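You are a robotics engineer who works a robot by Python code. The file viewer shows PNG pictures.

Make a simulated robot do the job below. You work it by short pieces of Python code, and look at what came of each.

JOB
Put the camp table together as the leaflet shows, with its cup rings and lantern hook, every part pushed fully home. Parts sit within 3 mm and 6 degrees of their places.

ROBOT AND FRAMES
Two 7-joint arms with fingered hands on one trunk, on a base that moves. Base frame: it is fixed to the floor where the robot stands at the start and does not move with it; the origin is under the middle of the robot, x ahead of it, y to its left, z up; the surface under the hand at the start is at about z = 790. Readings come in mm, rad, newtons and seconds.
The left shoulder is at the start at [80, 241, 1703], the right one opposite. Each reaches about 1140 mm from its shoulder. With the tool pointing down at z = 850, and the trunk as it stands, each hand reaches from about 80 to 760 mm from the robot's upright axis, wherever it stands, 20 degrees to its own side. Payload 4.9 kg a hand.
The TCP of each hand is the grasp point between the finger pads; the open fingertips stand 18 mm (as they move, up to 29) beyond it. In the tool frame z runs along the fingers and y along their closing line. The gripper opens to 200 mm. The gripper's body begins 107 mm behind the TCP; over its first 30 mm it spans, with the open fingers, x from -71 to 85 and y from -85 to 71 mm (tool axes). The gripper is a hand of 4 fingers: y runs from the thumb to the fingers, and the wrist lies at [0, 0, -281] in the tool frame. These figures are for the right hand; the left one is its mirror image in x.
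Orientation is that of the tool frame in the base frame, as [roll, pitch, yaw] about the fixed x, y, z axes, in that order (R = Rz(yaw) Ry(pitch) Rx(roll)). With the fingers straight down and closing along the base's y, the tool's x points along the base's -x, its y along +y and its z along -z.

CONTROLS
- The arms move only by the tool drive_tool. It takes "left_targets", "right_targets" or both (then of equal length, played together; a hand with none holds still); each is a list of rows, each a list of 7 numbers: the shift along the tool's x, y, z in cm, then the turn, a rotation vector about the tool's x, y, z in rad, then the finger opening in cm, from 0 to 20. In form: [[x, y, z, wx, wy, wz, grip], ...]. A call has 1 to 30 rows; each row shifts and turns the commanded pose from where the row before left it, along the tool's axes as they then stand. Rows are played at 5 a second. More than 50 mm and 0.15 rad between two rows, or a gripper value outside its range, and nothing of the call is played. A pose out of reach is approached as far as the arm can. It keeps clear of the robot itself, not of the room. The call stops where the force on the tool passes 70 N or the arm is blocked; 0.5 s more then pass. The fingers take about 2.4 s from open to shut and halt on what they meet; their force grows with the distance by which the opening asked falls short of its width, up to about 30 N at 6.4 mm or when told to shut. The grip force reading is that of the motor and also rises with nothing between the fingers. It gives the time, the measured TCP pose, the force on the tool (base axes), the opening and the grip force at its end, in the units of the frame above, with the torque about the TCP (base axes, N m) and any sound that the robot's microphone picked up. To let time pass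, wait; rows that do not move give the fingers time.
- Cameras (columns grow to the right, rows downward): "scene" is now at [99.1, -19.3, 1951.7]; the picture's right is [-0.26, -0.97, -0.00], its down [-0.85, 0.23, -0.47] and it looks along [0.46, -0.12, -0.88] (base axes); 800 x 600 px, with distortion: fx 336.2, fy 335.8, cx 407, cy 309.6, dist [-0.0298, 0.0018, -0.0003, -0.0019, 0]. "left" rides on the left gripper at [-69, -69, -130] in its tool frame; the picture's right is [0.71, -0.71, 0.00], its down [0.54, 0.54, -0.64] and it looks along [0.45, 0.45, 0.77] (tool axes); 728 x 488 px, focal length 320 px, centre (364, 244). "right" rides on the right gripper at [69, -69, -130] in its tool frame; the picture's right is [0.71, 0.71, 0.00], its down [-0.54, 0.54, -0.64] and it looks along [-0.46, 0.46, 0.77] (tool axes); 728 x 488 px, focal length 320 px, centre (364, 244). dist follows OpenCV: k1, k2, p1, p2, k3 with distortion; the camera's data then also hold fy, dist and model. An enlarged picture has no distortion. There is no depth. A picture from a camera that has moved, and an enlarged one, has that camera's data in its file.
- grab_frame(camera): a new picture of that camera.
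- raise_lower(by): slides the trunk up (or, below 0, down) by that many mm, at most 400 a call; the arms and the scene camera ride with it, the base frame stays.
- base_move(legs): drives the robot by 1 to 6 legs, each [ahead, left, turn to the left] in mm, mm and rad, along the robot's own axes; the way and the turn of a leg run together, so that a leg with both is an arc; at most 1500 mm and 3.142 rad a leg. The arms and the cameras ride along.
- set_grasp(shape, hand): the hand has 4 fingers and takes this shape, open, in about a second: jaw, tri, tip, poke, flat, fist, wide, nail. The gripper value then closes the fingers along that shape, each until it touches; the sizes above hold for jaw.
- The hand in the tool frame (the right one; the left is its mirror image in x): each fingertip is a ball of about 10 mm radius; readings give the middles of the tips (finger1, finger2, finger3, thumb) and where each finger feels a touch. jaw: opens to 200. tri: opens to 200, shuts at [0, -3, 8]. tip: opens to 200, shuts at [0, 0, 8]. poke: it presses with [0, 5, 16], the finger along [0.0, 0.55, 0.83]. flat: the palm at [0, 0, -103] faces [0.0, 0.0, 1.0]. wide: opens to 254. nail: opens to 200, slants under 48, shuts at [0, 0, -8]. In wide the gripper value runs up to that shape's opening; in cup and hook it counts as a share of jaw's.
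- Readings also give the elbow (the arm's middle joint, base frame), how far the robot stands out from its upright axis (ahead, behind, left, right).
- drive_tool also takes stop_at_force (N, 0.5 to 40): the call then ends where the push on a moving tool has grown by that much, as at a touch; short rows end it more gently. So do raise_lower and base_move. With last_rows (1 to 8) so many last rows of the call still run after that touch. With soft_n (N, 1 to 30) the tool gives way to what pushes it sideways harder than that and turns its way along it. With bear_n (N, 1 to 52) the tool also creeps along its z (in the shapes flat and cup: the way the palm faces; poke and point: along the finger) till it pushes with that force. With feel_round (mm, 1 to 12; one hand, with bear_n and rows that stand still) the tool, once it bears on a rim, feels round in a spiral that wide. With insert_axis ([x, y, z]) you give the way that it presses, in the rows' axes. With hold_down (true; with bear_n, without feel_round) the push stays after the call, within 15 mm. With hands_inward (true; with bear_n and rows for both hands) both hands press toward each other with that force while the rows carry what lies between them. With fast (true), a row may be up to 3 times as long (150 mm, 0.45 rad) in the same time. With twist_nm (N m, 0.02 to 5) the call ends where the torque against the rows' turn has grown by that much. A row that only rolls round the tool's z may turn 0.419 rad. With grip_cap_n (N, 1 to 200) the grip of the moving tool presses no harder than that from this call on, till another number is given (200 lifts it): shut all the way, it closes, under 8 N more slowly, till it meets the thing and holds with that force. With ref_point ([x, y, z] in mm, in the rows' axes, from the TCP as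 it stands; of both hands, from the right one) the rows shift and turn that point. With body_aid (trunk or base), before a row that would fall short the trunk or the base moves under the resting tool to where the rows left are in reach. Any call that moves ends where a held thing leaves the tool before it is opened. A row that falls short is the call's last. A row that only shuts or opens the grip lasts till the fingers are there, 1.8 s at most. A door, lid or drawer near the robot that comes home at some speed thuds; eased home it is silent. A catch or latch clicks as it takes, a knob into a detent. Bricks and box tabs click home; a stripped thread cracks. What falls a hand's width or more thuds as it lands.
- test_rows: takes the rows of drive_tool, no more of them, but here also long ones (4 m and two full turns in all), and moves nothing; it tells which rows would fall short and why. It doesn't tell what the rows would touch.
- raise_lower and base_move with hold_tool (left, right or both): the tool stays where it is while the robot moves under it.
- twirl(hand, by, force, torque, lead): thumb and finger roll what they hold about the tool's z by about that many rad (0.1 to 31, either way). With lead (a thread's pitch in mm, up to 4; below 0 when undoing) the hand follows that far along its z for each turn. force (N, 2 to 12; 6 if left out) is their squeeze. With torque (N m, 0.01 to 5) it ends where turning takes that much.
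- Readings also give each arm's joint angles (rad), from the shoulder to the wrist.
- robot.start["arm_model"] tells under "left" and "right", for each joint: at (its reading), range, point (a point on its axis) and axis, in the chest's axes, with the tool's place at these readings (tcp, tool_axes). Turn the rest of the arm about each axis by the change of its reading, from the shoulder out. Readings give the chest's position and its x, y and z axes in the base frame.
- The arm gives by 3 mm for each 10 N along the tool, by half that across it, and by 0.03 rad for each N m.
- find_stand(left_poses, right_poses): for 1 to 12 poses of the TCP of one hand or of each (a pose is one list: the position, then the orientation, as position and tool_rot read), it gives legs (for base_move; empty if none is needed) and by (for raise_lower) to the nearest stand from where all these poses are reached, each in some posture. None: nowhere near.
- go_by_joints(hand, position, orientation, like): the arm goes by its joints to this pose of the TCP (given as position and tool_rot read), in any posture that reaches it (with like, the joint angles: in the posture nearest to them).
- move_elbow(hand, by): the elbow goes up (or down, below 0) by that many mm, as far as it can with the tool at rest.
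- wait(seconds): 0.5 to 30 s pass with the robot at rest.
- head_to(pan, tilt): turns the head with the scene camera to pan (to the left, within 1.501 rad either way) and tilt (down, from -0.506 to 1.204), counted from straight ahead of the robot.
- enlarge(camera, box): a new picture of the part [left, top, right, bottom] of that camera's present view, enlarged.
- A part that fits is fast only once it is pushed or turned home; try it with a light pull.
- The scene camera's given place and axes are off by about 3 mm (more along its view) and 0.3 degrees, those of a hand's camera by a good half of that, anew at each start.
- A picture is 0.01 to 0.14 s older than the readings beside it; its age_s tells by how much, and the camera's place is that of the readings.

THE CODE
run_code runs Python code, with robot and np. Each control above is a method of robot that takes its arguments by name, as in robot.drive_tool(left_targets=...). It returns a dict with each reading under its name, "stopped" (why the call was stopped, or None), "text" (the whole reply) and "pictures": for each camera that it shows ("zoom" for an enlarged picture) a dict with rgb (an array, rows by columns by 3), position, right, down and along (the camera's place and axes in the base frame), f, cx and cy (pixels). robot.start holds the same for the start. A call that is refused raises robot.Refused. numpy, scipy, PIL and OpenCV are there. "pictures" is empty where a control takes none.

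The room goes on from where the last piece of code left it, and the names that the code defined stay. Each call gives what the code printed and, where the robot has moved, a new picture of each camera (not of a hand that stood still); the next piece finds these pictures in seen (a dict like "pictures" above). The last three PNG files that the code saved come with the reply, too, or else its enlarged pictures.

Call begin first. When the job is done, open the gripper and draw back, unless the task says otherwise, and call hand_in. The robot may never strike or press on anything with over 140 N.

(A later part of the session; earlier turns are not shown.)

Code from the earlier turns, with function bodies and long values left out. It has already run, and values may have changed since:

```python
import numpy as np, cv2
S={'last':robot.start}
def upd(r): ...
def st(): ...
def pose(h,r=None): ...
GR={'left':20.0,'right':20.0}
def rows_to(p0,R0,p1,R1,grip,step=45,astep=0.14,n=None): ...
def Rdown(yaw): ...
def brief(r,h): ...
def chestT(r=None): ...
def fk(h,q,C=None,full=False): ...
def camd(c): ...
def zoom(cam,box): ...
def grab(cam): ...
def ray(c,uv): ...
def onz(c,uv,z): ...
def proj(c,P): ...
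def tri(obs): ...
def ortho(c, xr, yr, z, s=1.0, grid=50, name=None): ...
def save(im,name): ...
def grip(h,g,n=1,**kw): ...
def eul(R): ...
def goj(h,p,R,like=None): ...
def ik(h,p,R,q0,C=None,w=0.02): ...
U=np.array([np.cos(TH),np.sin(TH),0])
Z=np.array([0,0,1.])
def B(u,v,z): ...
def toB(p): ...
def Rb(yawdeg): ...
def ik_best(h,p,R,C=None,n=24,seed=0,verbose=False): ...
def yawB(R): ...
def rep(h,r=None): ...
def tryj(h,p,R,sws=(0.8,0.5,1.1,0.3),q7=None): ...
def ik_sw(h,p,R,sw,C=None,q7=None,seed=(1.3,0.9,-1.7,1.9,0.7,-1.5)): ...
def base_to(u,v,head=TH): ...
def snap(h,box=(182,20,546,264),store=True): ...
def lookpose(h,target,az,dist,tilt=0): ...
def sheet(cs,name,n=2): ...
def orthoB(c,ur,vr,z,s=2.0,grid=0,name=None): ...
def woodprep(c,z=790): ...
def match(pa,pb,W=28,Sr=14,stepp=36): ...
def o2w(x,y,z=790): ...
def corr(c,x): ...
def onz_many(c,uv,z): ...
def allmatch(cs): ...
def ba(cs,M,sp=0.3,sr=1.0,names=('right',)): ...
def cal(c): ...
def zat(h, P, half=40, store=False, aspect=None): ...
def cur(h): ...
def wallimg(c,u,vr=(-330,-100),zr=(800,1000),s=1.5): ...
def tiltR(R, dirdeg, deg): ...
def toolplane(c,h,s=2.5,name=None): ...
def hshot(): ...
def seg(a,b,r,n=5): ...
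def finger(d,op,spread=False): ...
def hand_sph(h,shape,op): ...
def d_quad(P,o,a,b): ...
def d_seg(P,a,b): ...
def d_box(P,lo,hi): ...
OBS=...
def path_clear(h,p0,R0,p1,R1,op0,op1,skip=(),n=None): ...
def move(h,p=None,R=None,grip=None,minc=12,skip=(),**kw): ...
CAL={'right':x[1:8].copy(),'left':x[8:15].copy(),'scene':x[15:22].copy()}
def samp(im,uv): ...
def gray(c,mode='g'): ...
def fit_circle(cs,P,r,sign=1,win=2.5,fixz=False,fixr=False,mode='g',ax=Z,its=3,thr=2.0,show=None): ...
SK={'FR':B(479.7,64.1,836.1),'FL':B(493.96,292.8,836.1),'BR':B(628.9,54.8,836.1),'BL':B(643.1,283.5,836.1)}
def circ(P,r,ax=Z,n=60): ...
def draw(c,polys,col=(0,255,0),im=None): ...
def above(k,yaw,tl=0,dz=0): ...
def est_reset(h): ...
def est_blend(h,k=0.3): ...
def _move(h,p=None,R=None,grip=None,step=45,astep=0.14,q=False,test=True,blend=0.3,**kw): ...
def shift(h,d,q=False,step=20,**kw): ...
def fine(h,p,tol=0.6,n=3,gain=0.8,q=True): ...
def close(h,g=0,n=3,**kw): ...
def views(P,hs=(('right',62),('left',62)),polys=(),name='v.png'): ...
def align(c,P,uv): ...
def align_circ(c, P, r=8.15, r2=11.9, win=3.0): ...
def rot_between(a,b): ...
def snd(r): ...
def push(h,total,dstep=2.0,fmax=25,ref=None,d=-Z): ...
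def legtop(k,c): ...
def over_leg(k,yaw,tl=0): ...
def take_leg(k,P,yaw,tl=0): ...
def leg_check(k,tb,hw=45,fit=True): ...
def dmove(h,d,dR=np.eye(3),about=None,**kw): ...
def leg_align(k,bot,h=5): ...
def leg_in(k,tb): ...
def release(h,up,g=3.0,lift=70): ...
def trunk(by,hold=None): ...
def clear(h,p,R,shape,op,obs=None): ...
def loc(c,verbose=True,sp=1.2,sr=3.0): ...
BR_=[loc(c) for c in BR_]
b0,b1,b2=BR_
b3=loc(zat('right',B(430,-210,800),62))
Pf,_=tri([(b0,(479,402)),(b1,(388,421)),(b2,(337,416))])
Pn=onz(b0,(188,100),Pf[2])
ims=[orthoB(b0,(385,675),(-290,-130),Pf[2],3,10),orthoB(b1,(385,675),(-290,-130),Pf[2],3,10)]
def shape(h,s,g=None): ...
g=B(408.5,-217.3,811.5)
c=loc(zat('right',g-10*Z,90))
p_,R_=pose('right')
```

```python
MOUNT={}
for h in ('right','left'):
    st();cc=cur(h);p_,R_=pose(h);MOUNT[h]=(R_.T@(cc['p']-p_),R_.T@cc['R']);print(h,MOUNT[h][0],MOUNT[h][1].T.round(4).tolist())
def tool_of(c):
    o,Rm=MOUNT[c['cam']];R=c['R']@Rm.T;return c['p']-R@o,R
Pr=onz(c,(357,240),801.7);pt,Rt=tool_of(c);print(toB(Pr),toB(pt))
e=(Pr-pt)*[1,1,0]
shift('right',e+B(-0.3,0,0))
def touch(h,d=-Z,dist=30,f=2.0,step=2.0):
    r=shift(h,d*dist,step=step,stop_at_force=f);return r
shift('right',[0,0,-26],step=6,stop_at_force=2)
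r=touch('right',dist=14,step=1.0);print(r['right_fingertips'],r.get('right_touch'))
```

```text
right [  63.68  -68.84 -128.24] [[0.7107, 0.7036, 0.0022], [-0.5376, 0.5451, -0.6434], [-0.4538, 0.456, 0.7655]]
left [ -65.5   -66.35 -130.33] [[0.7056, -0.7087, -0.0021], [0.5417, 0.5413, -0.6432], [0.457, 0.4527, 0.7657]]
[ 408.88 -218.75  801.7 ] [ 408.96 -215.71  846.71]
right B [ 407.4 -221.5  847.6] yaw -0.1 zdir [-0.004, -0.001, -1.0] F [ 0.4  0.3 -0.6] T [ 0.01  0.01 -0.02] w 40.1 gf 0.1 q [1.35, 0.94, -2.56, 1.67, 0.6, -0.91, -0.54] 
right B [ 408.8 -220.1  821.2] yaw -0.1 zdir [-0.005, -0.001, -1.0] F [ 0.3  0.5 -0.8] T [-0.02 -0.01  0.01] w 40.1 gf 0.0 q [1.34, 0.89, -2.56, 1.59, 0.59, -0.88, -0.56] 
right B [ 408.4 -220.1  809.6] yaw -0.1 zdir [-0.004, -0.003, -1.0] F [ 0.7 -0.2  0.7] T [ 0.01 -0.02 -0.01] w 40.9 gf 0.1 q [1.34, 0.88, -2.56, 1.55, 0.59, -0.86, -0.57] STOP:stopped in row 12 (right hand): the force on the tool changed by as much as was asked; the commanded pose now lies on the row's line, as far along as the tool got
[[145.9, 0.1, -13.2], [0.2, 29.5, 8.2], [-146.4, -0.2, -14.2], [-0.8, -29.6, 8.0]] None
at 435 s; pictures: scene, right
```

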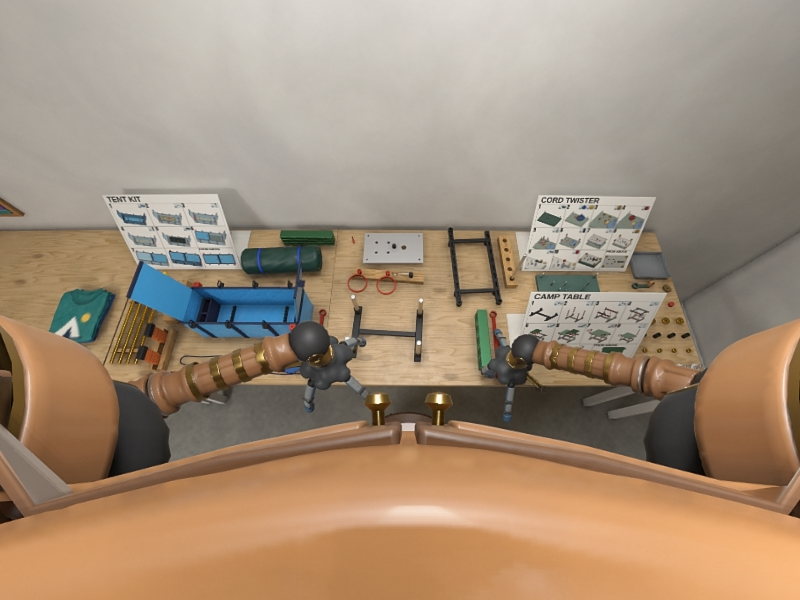

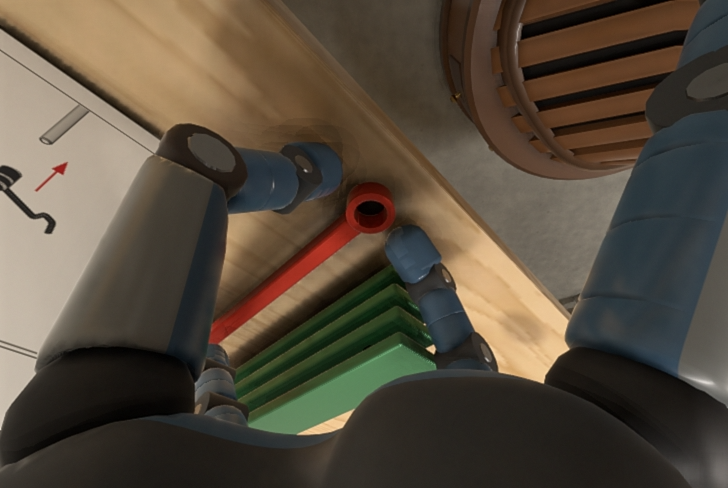

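```python
def rawmount(h):
    res=robot.grab_frame(camera=h);c=camd(res['pictures'][h])
    p_,R_=pose(h,res if h+'_position' in res else None);return h+'_position' in res,(R_.T@(c['p']-p_)).round(2),(R_.T@c['R']).T.round(4).tolist()
print(rawmount('right'));print(rawmount('left'))
shift('right',B(0,1.0,0.4))
r=close('right',0,grip_cap_n=30);print(r.get('right_touch'))
print(rawmount('right'));print(rawmount('left'))
```

```text
(False, array([  67.83,  -69.88, -129.85]), [[0.7059, 0.7085, -0.0027], [-0.5436, 0.539, -0.6435], [-0.4544, 0.4556, 0.7655]])
(False, array([ -67.62,  -66.73, -129.46]), [[0.7057, -0.7085, -0.0021], [0.5417, 0.5414, -0.643], [0.4568, 0.4527, 0.7658]])
right B [ 408.1 -219.5  810.2] yaw -0.1 zdir [-0.004, -0.003, -1.0] F [ 0.1 -0.2  0. ] T [-0.01 -0.    0.04] w 41.2 gf 0.2 q [1.34, 0.87, -2.56, 1.55, 0.59, -0.86, -0.57] 
right B [ 407.8 -218.6  810. ] yaw -0.1 zdir [-0.004, -0.001, -1.0] F [1.2 0.9 5.4] T [-0.04  0.02  0.02] w 21.8 gf 19.7 q [1.34, 0.88, -2.56, 1.55, 0.59, -0.86, -0.57] 
   tips [[130.7, 0.3, -2.3], [1.2, 7.9, 1.5], [-133.9, 0.2, -2.6], [-0.1, -6.5, 1.5]]
[None, None, None, [0.2, -5.1, 7.9]]
(False, array([  67.56,  -69.85, -129.99]), [[0.7065, 0.7077, 0.0003], [-0.5412, 0.5406, -0.6442], [-0.456, 0.455, 0.7649]])
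(False, array([ -67.44,  -66.79, -129.6 ]), [[0.7057, -0.7085, -0.0009], [0.5427, 0.5414, -0.6422], [0.4555, 0.4527, 0.7664]])
at 438 s; pictures: scene, right
```

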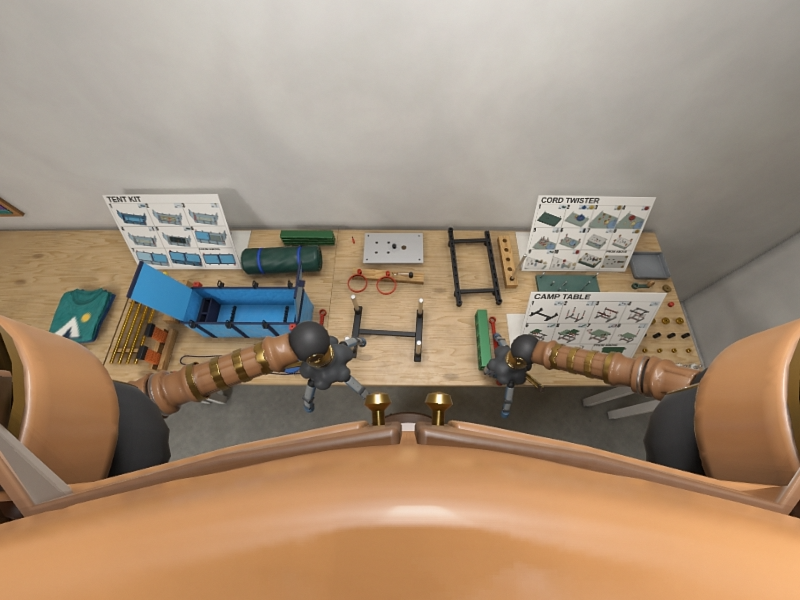

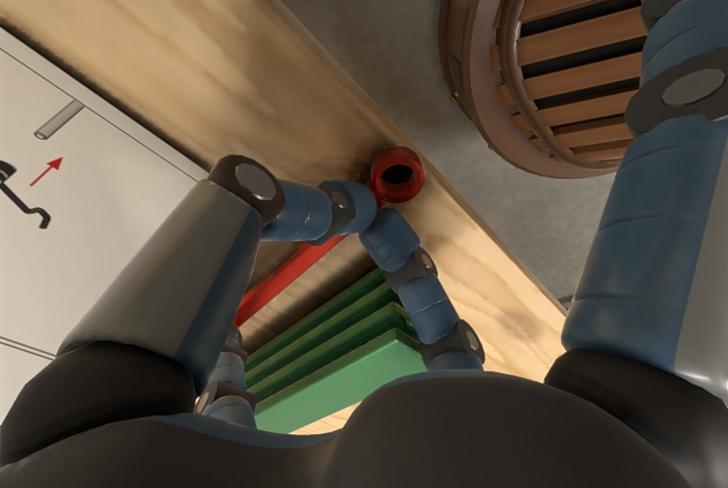

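```python
close('right',3.6,2);est_reset('right')
shift('right',[0,0,50],step=10)
shift('right',[0,0,70],step=25);st()
c=zat('right',B(450,-217,800),170);c=loc(c)
orthoB(c,(350,560),(-290,-130),801.7,3,10,'o.png');
```

```text
right B [ 407.9 -218.2  812.4] yaw -0.1 zdir [-0.0, -0.002, -1.0] F [ 0.2 -0.3  0.5] T [ 0.04  0.02 -0.03] w 35.9 gf 0.1 q [1.34, 0.88, -2.56, 1.56, 0.59, -0.86, -0.56] 
   tips [[146.2, -0.3, -13.1], [-0.7, 28.1, 7.4], [-145.7, -0.4, -12.8], [0.3, -29.0, 7.5]]
right B [ 408.8 -219.4  859.3] yaw -0.1 zdir [0.001, 0.001, -1.0] F [ 0.1  0.1 -0.4] T [-0.    0.01  0.03] w 35.9 gf 0.1 q [1.36, 0.95, -2.56, 1.71, 0.59, -0.94, -0.53] 
right B [ 407.8 -220.3  931.5] yaw -0.1 zdir [0.0, 0.001, -1.0] F [ 0.1 -0.3  1. ] T [-0.04 -0.02  0.01] w 35.9 gf 0.1 q [1.4, 1.06, -2.53, 1.91, 0.62, -1.04, -0.5] 
loc n 30 corr [ 0.04  1.54  0.49 -3.73 -1.31  0.9 ] med 0.1
at 444 s; pictures: scene, right, o.png
```

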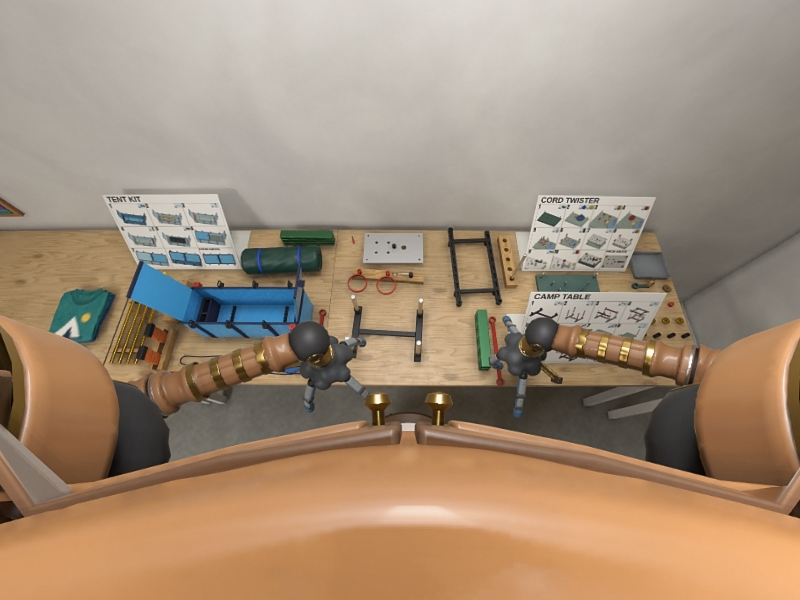

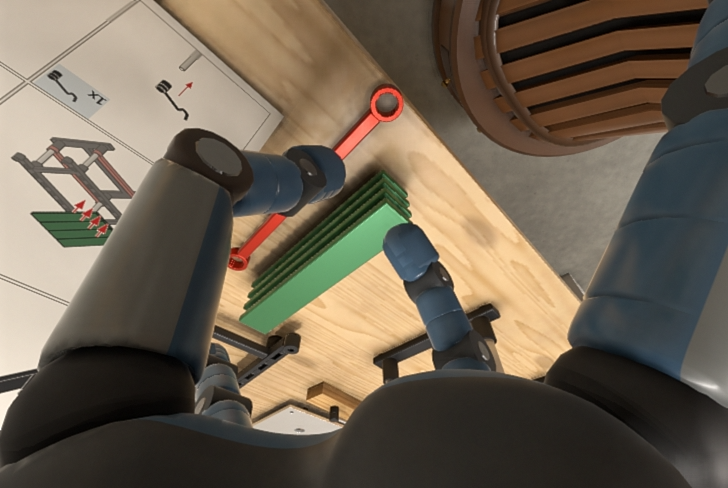

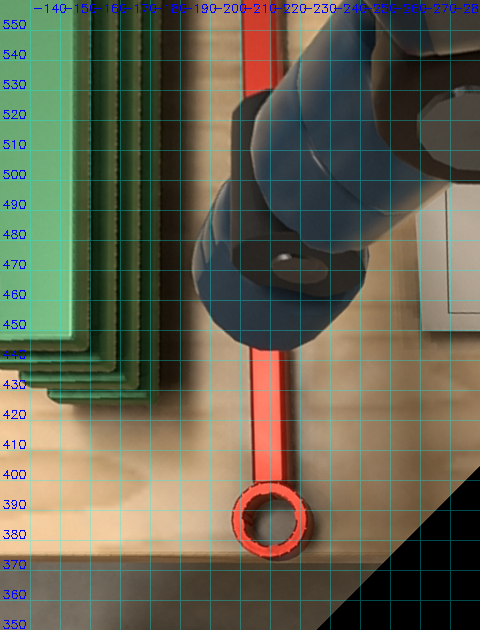

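```python
g=B(409.5,-219.8,811.5)
move('right',g+25*Z,Rb(0),grip=2.6,minc=2,stop_at_force=3)
shift('right',[0,0,-18],step=6,stop_at_force=2)
r=touch('right',dist=14,step=1.0)
r=close('right',0.6,3,grip_cap_n=6);print(r.get('right_touch'))
```

```text
right B [ 410.3 -220.8  835.1] yaw -0.1 zdir [0.0, 0.001, -1.0] F [-0.8 -0.2 -0.1] T [-0.01  0.01  0.  ] w 25.0 gf 0.1 q [1.35, 0.92, -2.56, 1.62, 0.6, -0.89, -0.55] 
right B [ 409.5 -220.7  815.6] yaw -0.1 zdir [0.0, 0.001, -1.0] F [ 0.4 -0.6  0.1] T [-0.01 -0.   -0.04] w 25.0 gf 0.0 q [1.34, 0.88, -2.56, 1.57, 0.59, -0.87, -0.57] 
right B [ 410.9 -221.2  809.5] yaw -0.1 zdir [-0.0, -0.002, -1.0] F [ 0.7 -0.3  0.1] T [-0.02 -0.01 -0.02] w 24.8 gf 0.0 q [1.34, 0.87, -2.56, 1.55, 0.59, -0.86, -0.58] STOP:stopped in row 7 (right hand): the force on the tool changed by as much as was asked; the commanded pose now lies on the row's line, as far along as the tool got
right B [ 411.  -221.4  809.2] yaw -0.1 zdir [-0.0, -0.002, -1.0] F [ 0.2 -0.3 -0.4] T [-0.01 -0.02  0.02] w 10.8 gf 6.2 q [1.34, 0.87, -2.56, 1.55, 0.59, -0.86, -0.58] 
   tips [[133.6, -0.3, -2.0], [-0.2, 14.0, 6.7], [-136.6, -0.3, -6.1], [0.0, -14.3, 6.9]]
[None, [0.0, 6.4, 7.2], None, [0.1, -6.7, 7.6]]
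at 452 s; pictures: scene, right
```

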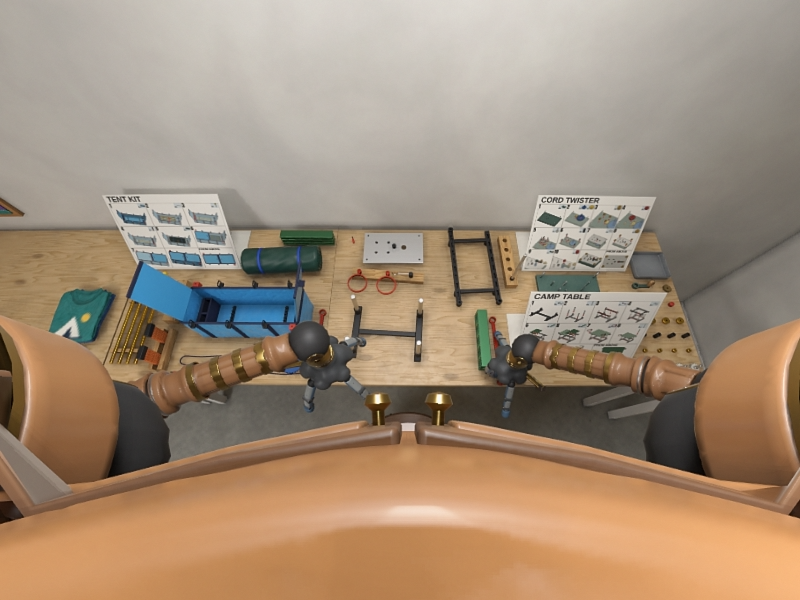

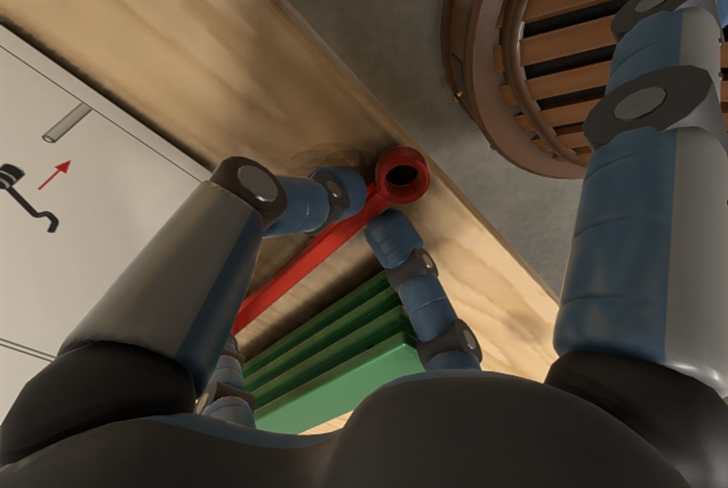

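```python
est_reset('right');p0,R0=pose('right')
rows=rows_to(p0,R0,p0-100*U+0.5*Z,R0,GR['right'],n=10)
print(robot.test_rows(right_targets=rows)['text'])
```

```text
right hand would fall short: row 5, 6, 7, 8, 9, 10 (row 5: joint 1, 3 at its end (1 is at the shoulder); short by 10.0 mm and 0.0 rad; another posture of the arm reaches the last pose; with body_aid the robot looks for a place from which the rows are in reach)
right fingertips at the last pose, as now bent (base frame): [[114.0, -259.0, 812.0], [246.0, -280.0, 803.0], [375.0, -329.0, 816.0], [239.0, -307.0, 803.0]]
at 452 s; pictures: scene
```

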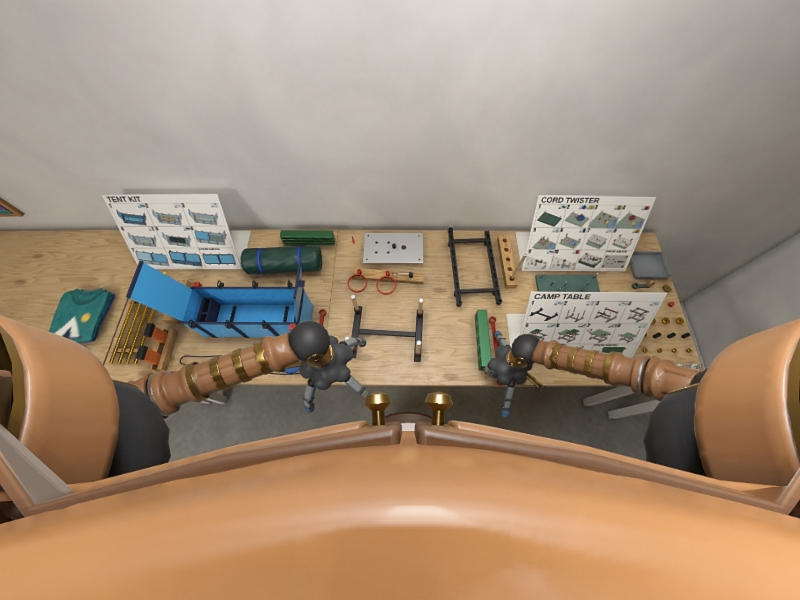

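```python
shift('right',[0,0,0.7]);u0=toB(p0)[0]
r=upd(robot.base_move(legs=[[-72.,0.,0.]],stop_at_force=6));print(r['stopped'],toB([*r['robot x, y, heading'][:2],0]));est_reset('right');est_reset('left');rep('right');print(r.get('right_touch'))
d=toB(pose('right')[0])[0]-(u0-100);print(d)
shift('right',-d*U,step=8,stop_at_force=5);print(S['last'].get('right_touch'))
```

```text
right B [ 410.7 -220.8  810.4] yaw 0.4 zdir [0.005, 0.001, -1.0] F [ 1.4 -0.6  1.2] T [ 0.01 -0.36 -0.05] w 10.8 gf 5.8 q [1.34, 0.88, -2.56, 1.56, 0.58, -0.86, -0.57] 
None [-23.03  94.05   0.  ]
right B [ 338.6 -220.9  810.9] yaw 0.3 zdir [0.011, 0.0, -1.0] F [-0.4 -0.3  1.4] T [-0.01 -0.31 -0.05] w 10.8 gf 5.9 q [1.34, 0.88, -2.56, 1.56, 0.58, -0.85, -0.57] 
[None, [0.1, 5.4, 7.8], [-127.9, 0.1, 9.4], [-0.7, -5.8, 6.6]]
27.609051659054614
right B [ 310.4 -221.6  810.3] yaw 0.3 zdir [0.015, 0.002, -1.0] F [0.1 0.4 0.3] T [-0.02 -0.24 -0.01] w 10.8 gf 6.1 q [1.64, 0.78, -2.57, 1.6, 0.47, -0.95, -0.78] 
[None, [0.6, 6.5, 8.7], [-125.8, -0.3, 10.1], [-0.6, -5.6, 6.8]]
at 456 s; pictures: scene, right, left
```

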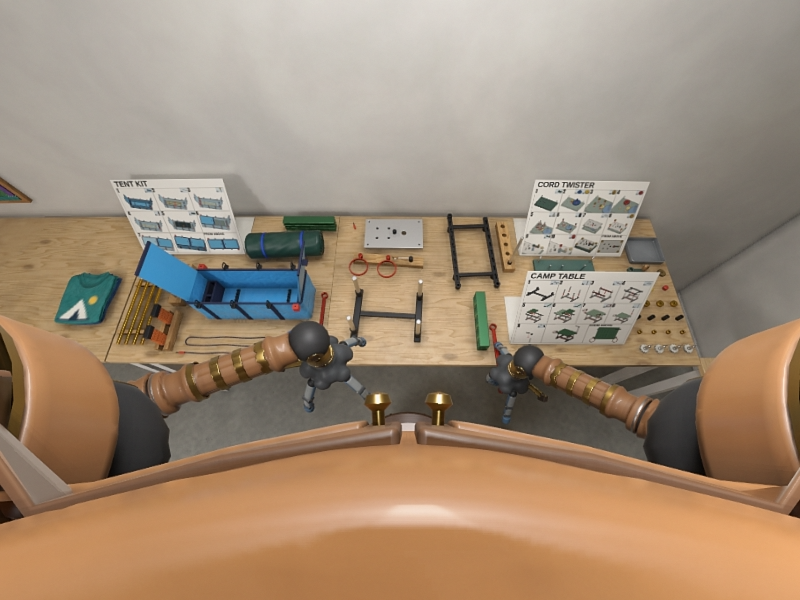

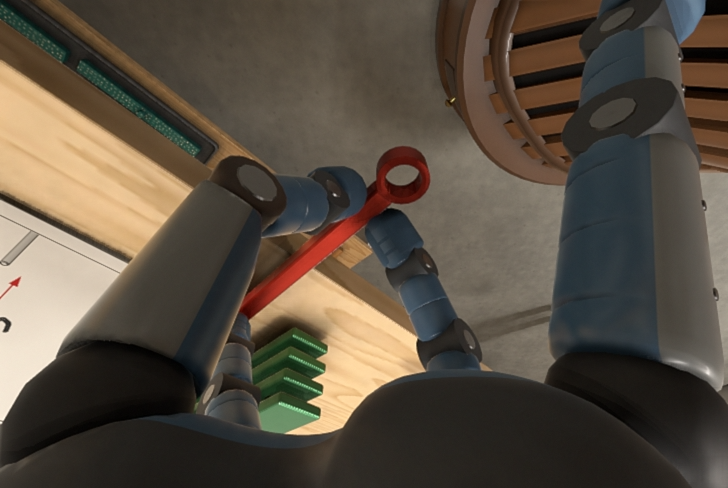

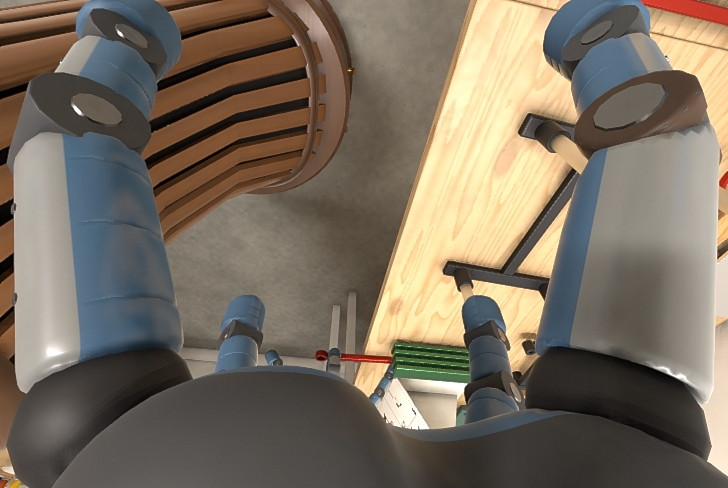

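```python
print(st()['right_fingertips'])
close('right',1.6,2);close('right',3.0,2);est_reset('right')
shift('right',[0,0,40],step=10)
move('right',B(350,-215,930),Rb(0),minc=5)
shape('right','jaw',20)
move('right',B(350,-205,950),Rb(-45));st()
c=loc(zat('right',B(400,-220,800),175))
orthoB(c,(260,560),(-290,-130),801.7,3,10,'o.png');
```

```text
[[124.1, 0.2, 3.3], [1.0, 13.5, 6.9], [-125.7, -0.2, 1.7], [0.0, -14.3, 6.9]]
right B [ 310.7 -221.6  809.8] yaw 0.4 zdir [0.01, 0.002, -1.0] F [-0.  -0.2  0.4] T [-0.02 -0.01  0.01] w 16.1 gf 0.0 q [1.63, 0.78, -2.56, 1.6, 0.48, -0.96, -0.78] 
   tips [[129.4, -0.7, -0.2], [-0.2, 16.6, 8.2], [-132.8, 0.6, -1.6], [-0.3, -16.6, 7.9]]
right B [ 310.7 -221.6  809.8] yaw 0.4 zdir [0.01, 0.002, -1.0] F [ 1.1 -0.1  0.7] T [-0.01  0.01 -0.01] w 31.5 gf 0.1 q [1.63, 0.78, -2.56, 1.59, 0.48, -0.96, -0.78] 
   tips [[145.8, 0.0, -12.9], [0.4, 24.0, 7.8], [-143.5, -0.2, -10.8], [0.4, -24.5, 7.2]]
right B [ 310.4 -221.2  850.2] yaw 0.4 zdir [0.01, 0.002, -1.0] F [-0.1  0.7 -1.6] T [-0.08 -0.02 -0.01] w 31.5 gf 0.1 q [1.66, 0.83, -2.56, 1.72, 0.48, -1.03, -0.76] 
right B [ 350.2 -214.2  930.8] yaw 0.1 zdir [0.001, -0.003, -1.0] F [-0.4  0.3 -0.9] T [ 0.    0.   -0.01] w 31.5 gf 0.1 q [1.55, 0.93, -2.45, 1.89, 0.58, -1.17, -0.69] 
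right B [ 350.1 -214.1  930.6] yaw 0.2 zdir [0.001, -0.003, -1.0] F [-0.9 -0.4 -0.1] T [-0.    0.05  0.03] w 199.5 gf 0.1 q [1.55, 0.93, -2.45, 1.89, 0.58, -1.16, -0.69] 
   tips [[110.1, 0.2, 8.1], [0.3, 108.9, 7.9], [-109.8, -0.2, 8.1], [-0.5, -109.8, 8.3]]
right B [ 350.4 -205.   951.7] yaw -45.1 zdir [-0.002, 0.001, -1.0] F [ 0.   0.3 -0.3] T [ 0.01 -0.04 -0.02] w 199.5 gf 0.0 q [1.61, 0.89, -2.42, 1.95, 0.57, -1.25, 0.05] 
loc n 162 corr [ 2.4   1.01  1.2  -1.8   0.04  0.39] med 0.11
at 465 s; pictures: scene, right, o.png
```

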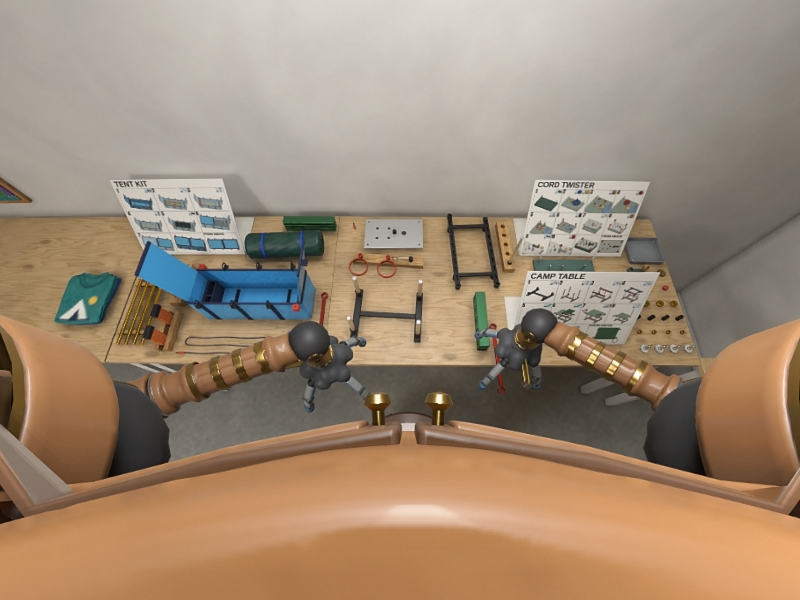

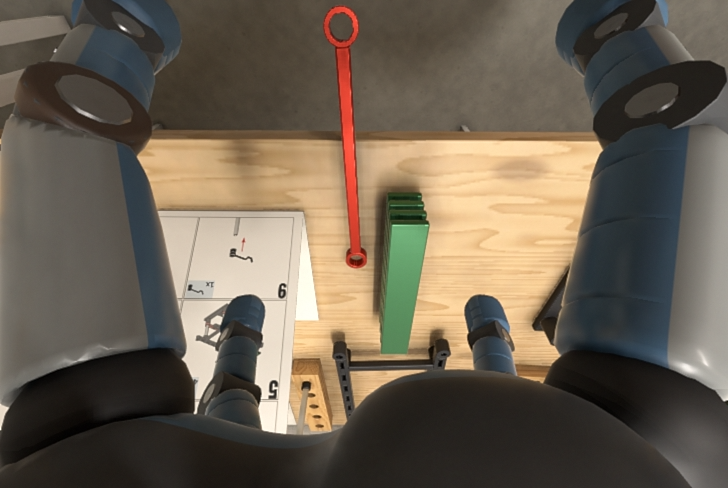

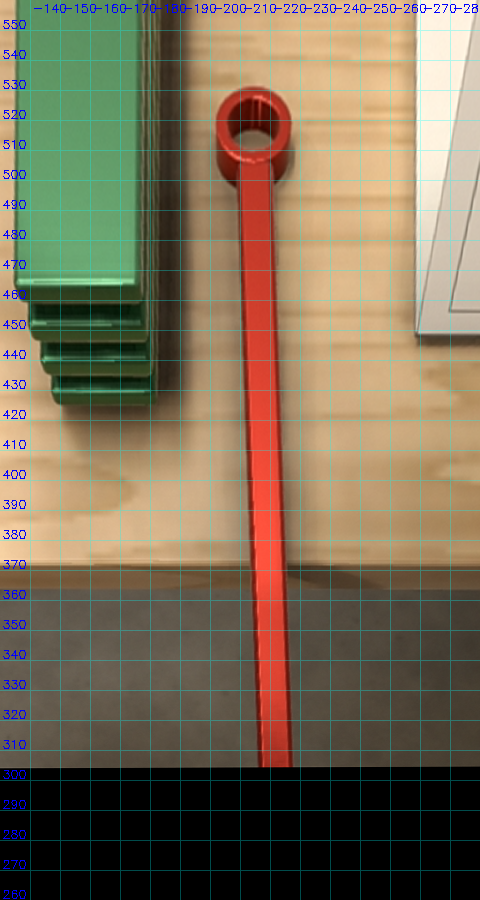

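```python
def nominal(h):
    sg=1 if h=='right' else -1;a=np.radians(40)
    right=np.array([1,sg,0])/np.sqrt(2);hor=np.array([-sg,1,0])/np.sqrt(2)
    al=hor*np.sin(a)+Z*np.cos(a);dn=hor*np.cos(a)-Z*np.sin(a)
    c=dict(p=np.array([69.*sg,-69,-130]),R=np.array([right,dn,al]).T,f=1,fy=1);c=corr(c,CAL[h]);return c['p'],c['R']
for h in MOUNT: MOUNT[h]=nominal(h);print(MOUNT[h][0])
pt,Rt=tool_of(c);off=pt-pose('right')[0];print('true - reading',toB(off))
g=B(340,-220.6,805.0)-off*[1,1,0]
close('right',3.4,3)
move('right',g+45*Z,Rb(-43));st()
c2=loc(zat('right',B(380,-220,800),150));pt,Rt=tool_of(c2);print(toB(pt),toB(pose('right')[0]))
save(draw(c2,[np.array([B(289.4,-222.3,801.7),B(518.3,-214.5,801.7)]),np.array([pt,pt+Rt[:,2]*43])]),'a.png')
```

```text
[  65.41  -66.93 -128.56]
[ -66.88  -68.62 -130.97]
true - reading [ 2.84  0.76 -0.66]
right B [ 350.3 -205.1  951.3] yaw -45.1 zdir [-0.002, 0.001, -1.0] F [ 0.6  0.6 -0.1] T [-0.03 -0.02  0.01] w 34.7 gf 0.1 q [1.61, 0.89, -2.42, 1.95, 0.57, -1.25, 0.05] 
   tips [[24.5, -0.6, 7.9], [-0.8, 25.3, 6.3], [-24.8, 0.1, 6.9], [0.6, -27.1, 7.8]]
right B [ 337.2 -222.8  851.2] yaw -43.1 zdir [-0.003, 0.0, -1.0] F [ 0.  -0.9  0.1] T [-0.02 -0.01  0.03] w 34.4 gf 0.1 q [1.59, 0.82, -2.5, 1.68, 0.54, -1.04, -0.02] 
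loc: no matches
[ 337.59 -223.23  850.19] [ 337.14 -223.14  851.3 ]
at 470 s; pictures: scene, right, a.png
```

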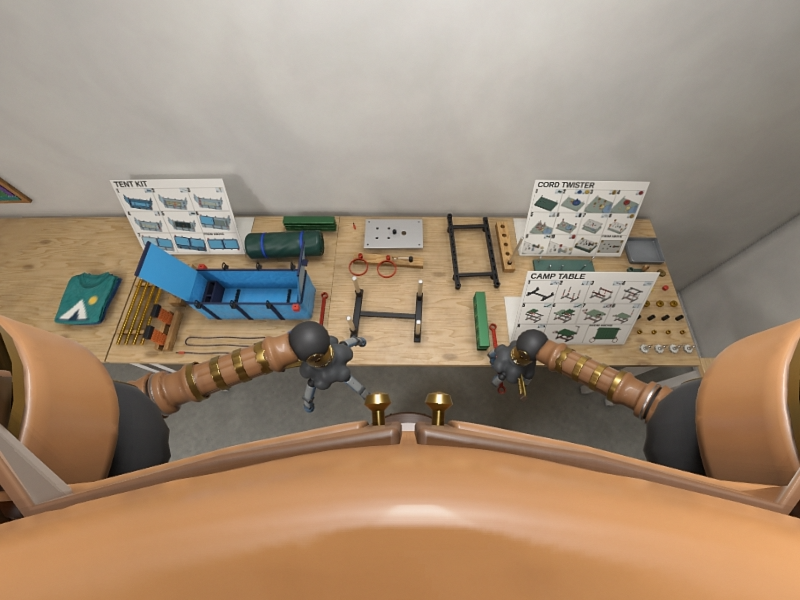

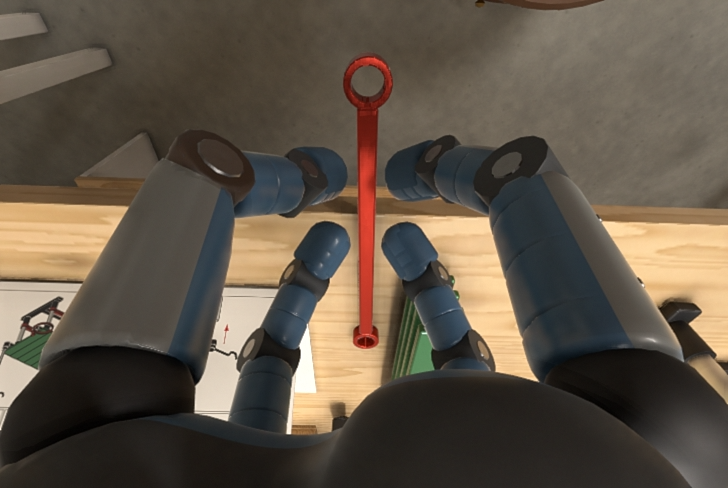

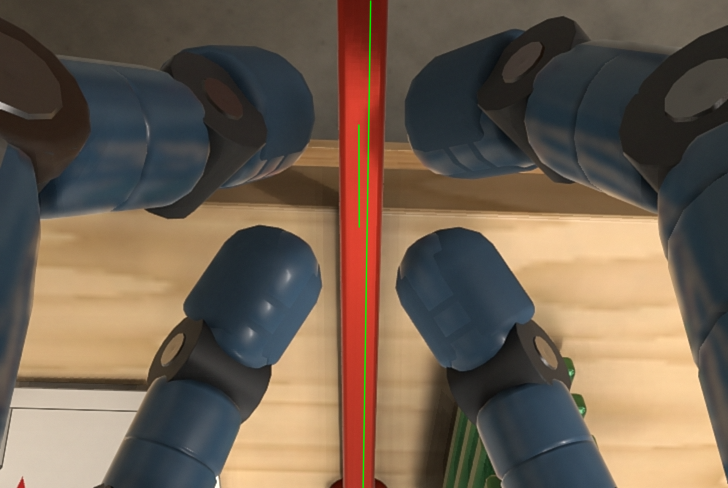

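```python
close('right',4.0,2)
shift('right',B(-1,0.3,-46),step=5,stop_at_force=2);st()
r=close('right',0,3,grip_cap_n=10);print(r.get('right_touch'))
```

```text
right B [ 337.1 -223.   851.4] yaw -43.1 zdir [-0.002, -0.0, -1.0] F [-0.5  0.3  0.4] T [-0.   -0.02 -0.02] w 40.5 gf 0.2 q [1.59, 0.82, -2.5, 1.68, 0.54, -1.04, -0.02] 
   tips [[29.0, 0.0, 7.8], [-0.3, 29.1, 8.5], [-30.3, -0.1, 7.6], [0.5, -31.0, 7.9]]
right B [ 335.8 -220.3  805.5] yaw -43.1 zdir [-0.002, -0.0, -1.0] F [-0.5 -0.1  1.3] T [0.05 0.02 0.04] w 40.6 gf 0.1 q [1.55, 0.76, -2.5, 1.53, 0.53, -0.96, -0.05] 
right B [ 335.6 -220.2  805.6] yaw -43.1 zdir [-0.002, -0.0, -1.0] F [-0.6 -0.6 -0.3] T [-0.03  0.02  0.  ] w 21.0 gf 10.2 q [1.55, 0.76, -2.5, 1.53, 0.53, -0.96, -0.05] 
   tips [[14.3, 2.1, 5.0], [0.7, 13.6, 4.0], [-12.4, -1.7, 4.7], [0.5, -15.3, 4.9]]
[[10.2, -0.9, 4.8], [-0.9, 10.0, 3.8], [-9.0, 0.7, 5.5], [1.9, -11.0, 5.6]]
at 476 s; pictures: scene, right
```

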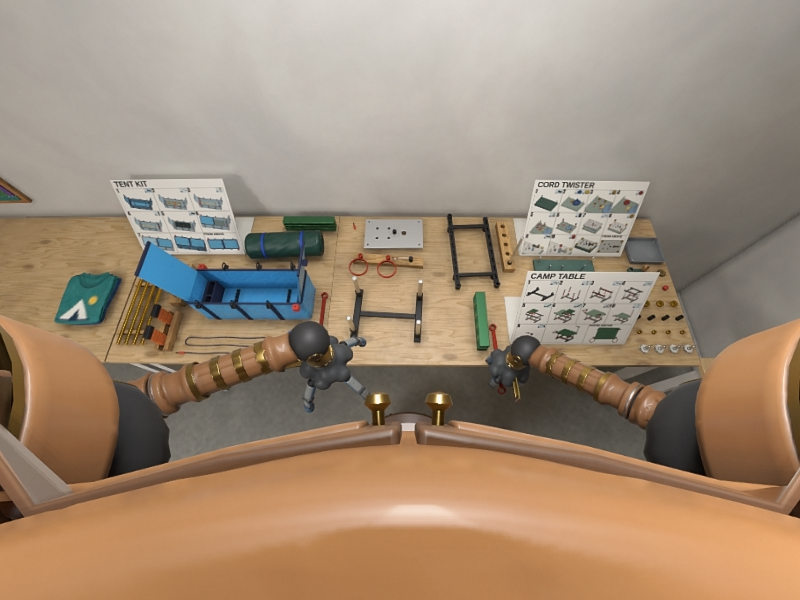

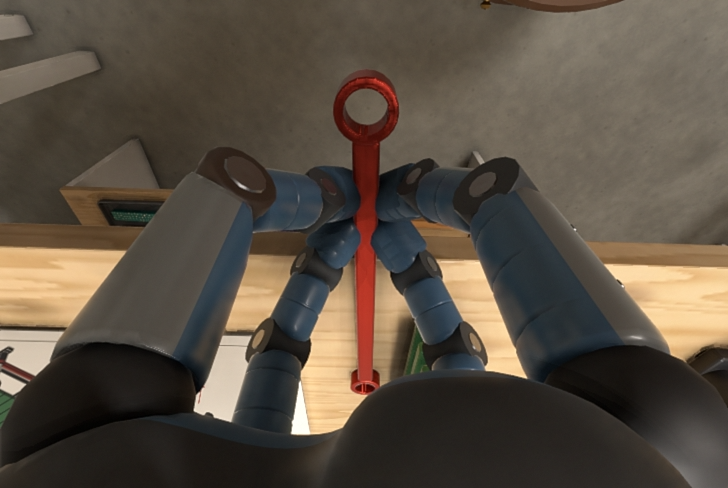

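```python
est_reset('right')
c_before=cur('right')
shift('right',[0,0,15],step=4);r=st();print(r.get('right_touch'),r['right_fingertips'],r['right_mean force'])
c_after=cur('right')
sheet([c_before['rgb'][40:420,230:500],c_after['rgb'][40:420,230:500]],'a.png')
```

```text
right B [ 336.4 -220.5  819.7] yaw -43.1 zdir [-0.002, -0.0, -1.0] F [-0.3 -0.1 -0.2] T [-0.01  0.05 -0.01] w 19.9 gf 10.0 q [1.57, 0.77, -2.49, 1.58, 0.53, -0.99, -0.05] 
[[10.1, -2.1, 5.9], [-1.2, 11.3, 4.4], [-9.1, 0.5, 5.2], [2.8, -12.0, 4.3]] [[14.2, 0.3, 5.5], [1.0, 14.2, 4.3], [-12.9, -1.5, 6.1], [0.5, -15.3, 4.9]] [0.16, -0.07, -0.45]
at 477 s; pictures: scene, right, a.png
```

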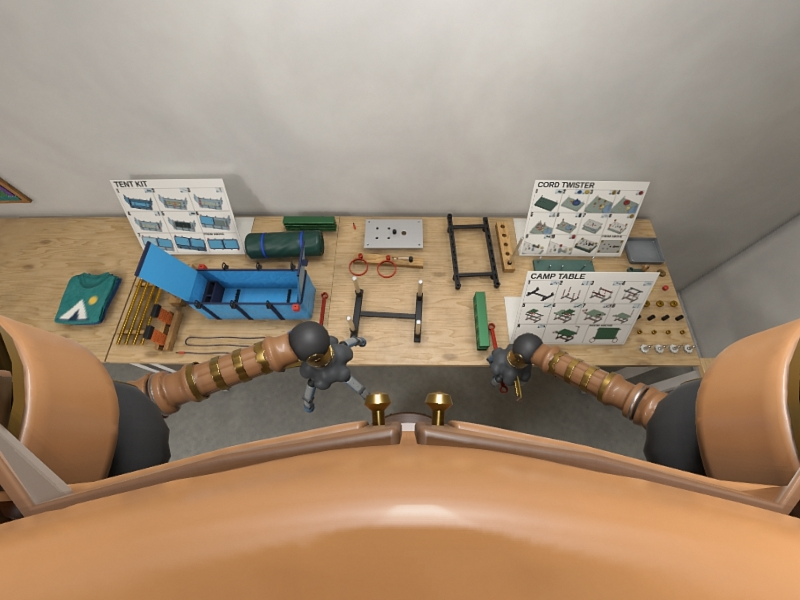

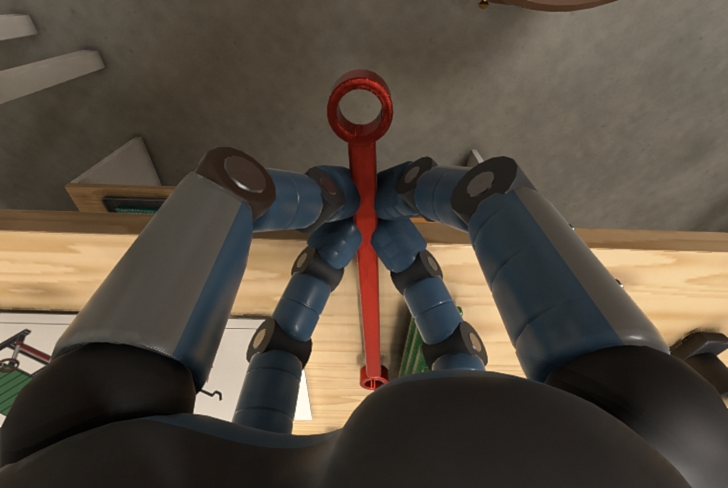

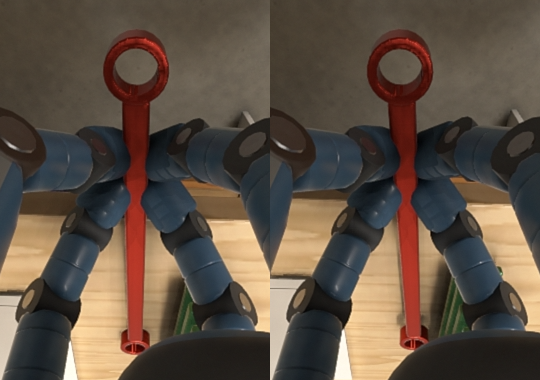

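```python
shift('right',[0,0,60],step=10)
move('right',B(345,-190,1000),step=25,minc=5)
base_to(45,100);est_reset('left');est_reset('right')
move('left',B(400,300,1050),Rb(215))
ang=-3.55
dirL=(SK['BL']-SK['BR']);dirL/=np.linalg.norm(dirL)
move('right',B(520,-60,1010),Rb(0),step=25,astep=0.1)
move('right',SK['BR']+47*dirL+Z*150,Rb(45+ang-2.5),step=25,astep=0.1);r=st();print(r.get('right_touch'))
```

```text
right B [ 336.5 -220.2  880.2] yaw -43.1 zdir [-0.002, -0.0, -1.0] F [ 0.7 -0.   0.1] T [-0.02  0.01  0.02] w 20.0 gf 9.9 q [1.6, 0.86, -2.49, 1.77, 0.54, -1.09, -0.0] 
right B [ 344.8 -189.   998.2] yaw -43.1 zdir [-0.002, -0.0, -1.0] F [-0.1  0.8 -1.2] T [ 0.02  0.05 -0.01] w 19.4 gf 10.2 q [1.6, 0.93, -2.4, 2.08, 0.58, -1.34, 0.08] 
robot B [49.51 99.61  0.  ] -14.495832216809827 None
left B [ 397.9  299.2 1053.5] yaw -144.9 zdir [0.004, 0.002, -1.0] F [-0.1 -0.   0.2] T [-0.   -0.03 -0.02] w 199.6 gf 0.0 q [1.52, 0.81, -2.39, 2.22, 0.51, -1.57, 0.08] 
right B [ 516.3  -61.2 1009.8] yaw -0.0 zdir [0.003, 0.003, -1.0] F [ 0.4 -0.4 -0.1] T [-0.01  0.02 -0.02] w 19.2 gf 9.9 q [1.06, 0.9, -2.15, 1.91, 0.73, -1.36, -0.42] 
right B [631.2 101.2 986.9] yaw 39.0 zdir [-0.005, -0.001, -1.0] F [ 0.1 -0.3  0.1] T [-0.01  0.02  0.  ] w 19.7 gf 10.4 q [0.44, 0.93, -1.88, 1.44, 0.93, -1.25, -1.03] 
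[[10.6, -2.1, 5.9], [-3.7, 11.8, 4.9], [-9.4, 1.4, 5.9], [3.3, -12.3, 4.7]]
at 490 s; pictures: scene, right, left
```

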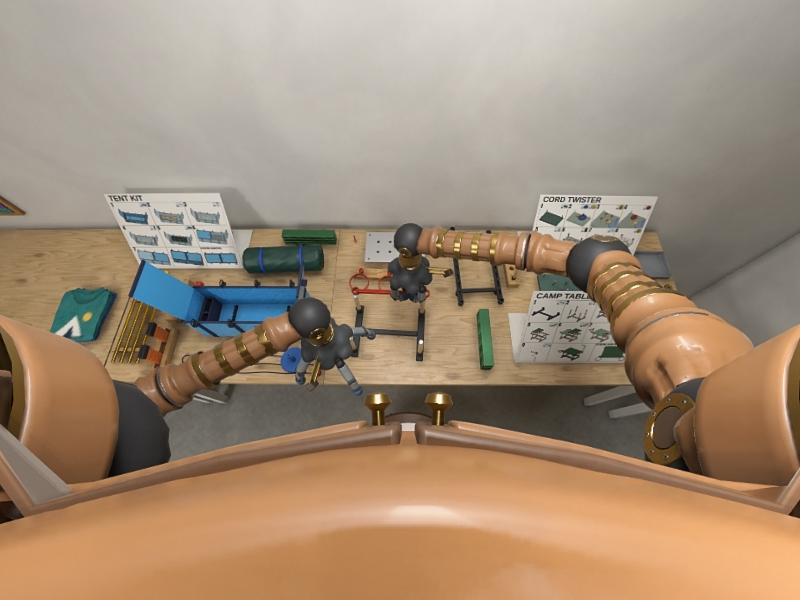

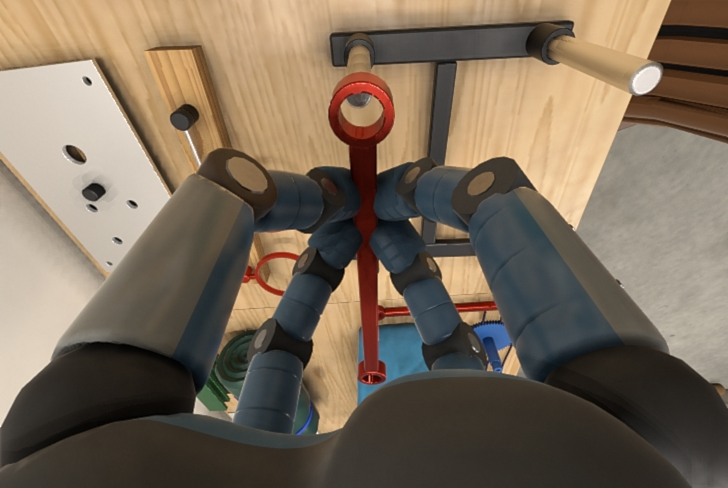

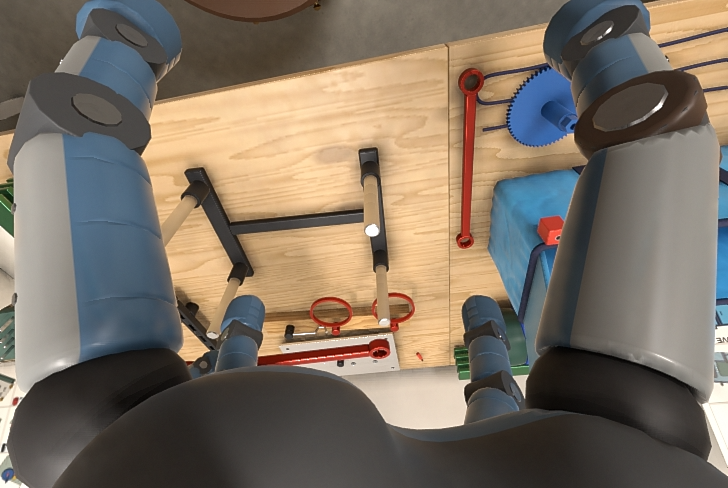

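```python
move('left',B(430,250,1050),tiltR(Rb(215),-15,18));st()
p_,R_=pose('right')
LTOP={k:SK[k]+99.5*Z for k in SK}
cl0=zat('left',B(600,170,900),200);cl1=loc(cl0)
cr0=zat('right',B(600,100,900),220);cr1=loc(cr0)
def like(c,c0,c1):
    # give c the same correction that took c0 to c1
    d=dict(c);dR=c1['R']@c0['R'].T;d['R']=dR@c['R'];d['p']=c['p']+c1['p']-c0['p'];return d
zl=[like(zat('left',LTOP[k]+22*Z,50),cl0,cl1) for k in ('BR','BL')]
zr=[like(zat('right',LTOP[k]+22*Z,62),cr0,cr1) for k in ('BR','BL')]
sheet([draw(c,[circ(LTOP[k],7.9) for k in ('BR','BL')]) for c in zl+zr],'v.png')
```

```text
left B [ 428.1  251.5 1050.4] yaw -146.4 zdir [0.3, -0.085, -0.95] F [ 0.2 -0.3 -0.3] T [-0.   -0.03  0.  ] w 199.6 gf 0.1 q [1.5, 0.82, -2.55, 2.26, 0.16, -1.34, 0.26] 
loc n 2679 corr [-1.49  0.02  0.95  0.76 -0.66  0.17] med 0.12
loc n 811 corr [ 0.43 -0.21  0.46 -2.13  0.62  1.03] med 0.12
at 492 s; pictures: scene, left, v.png
```

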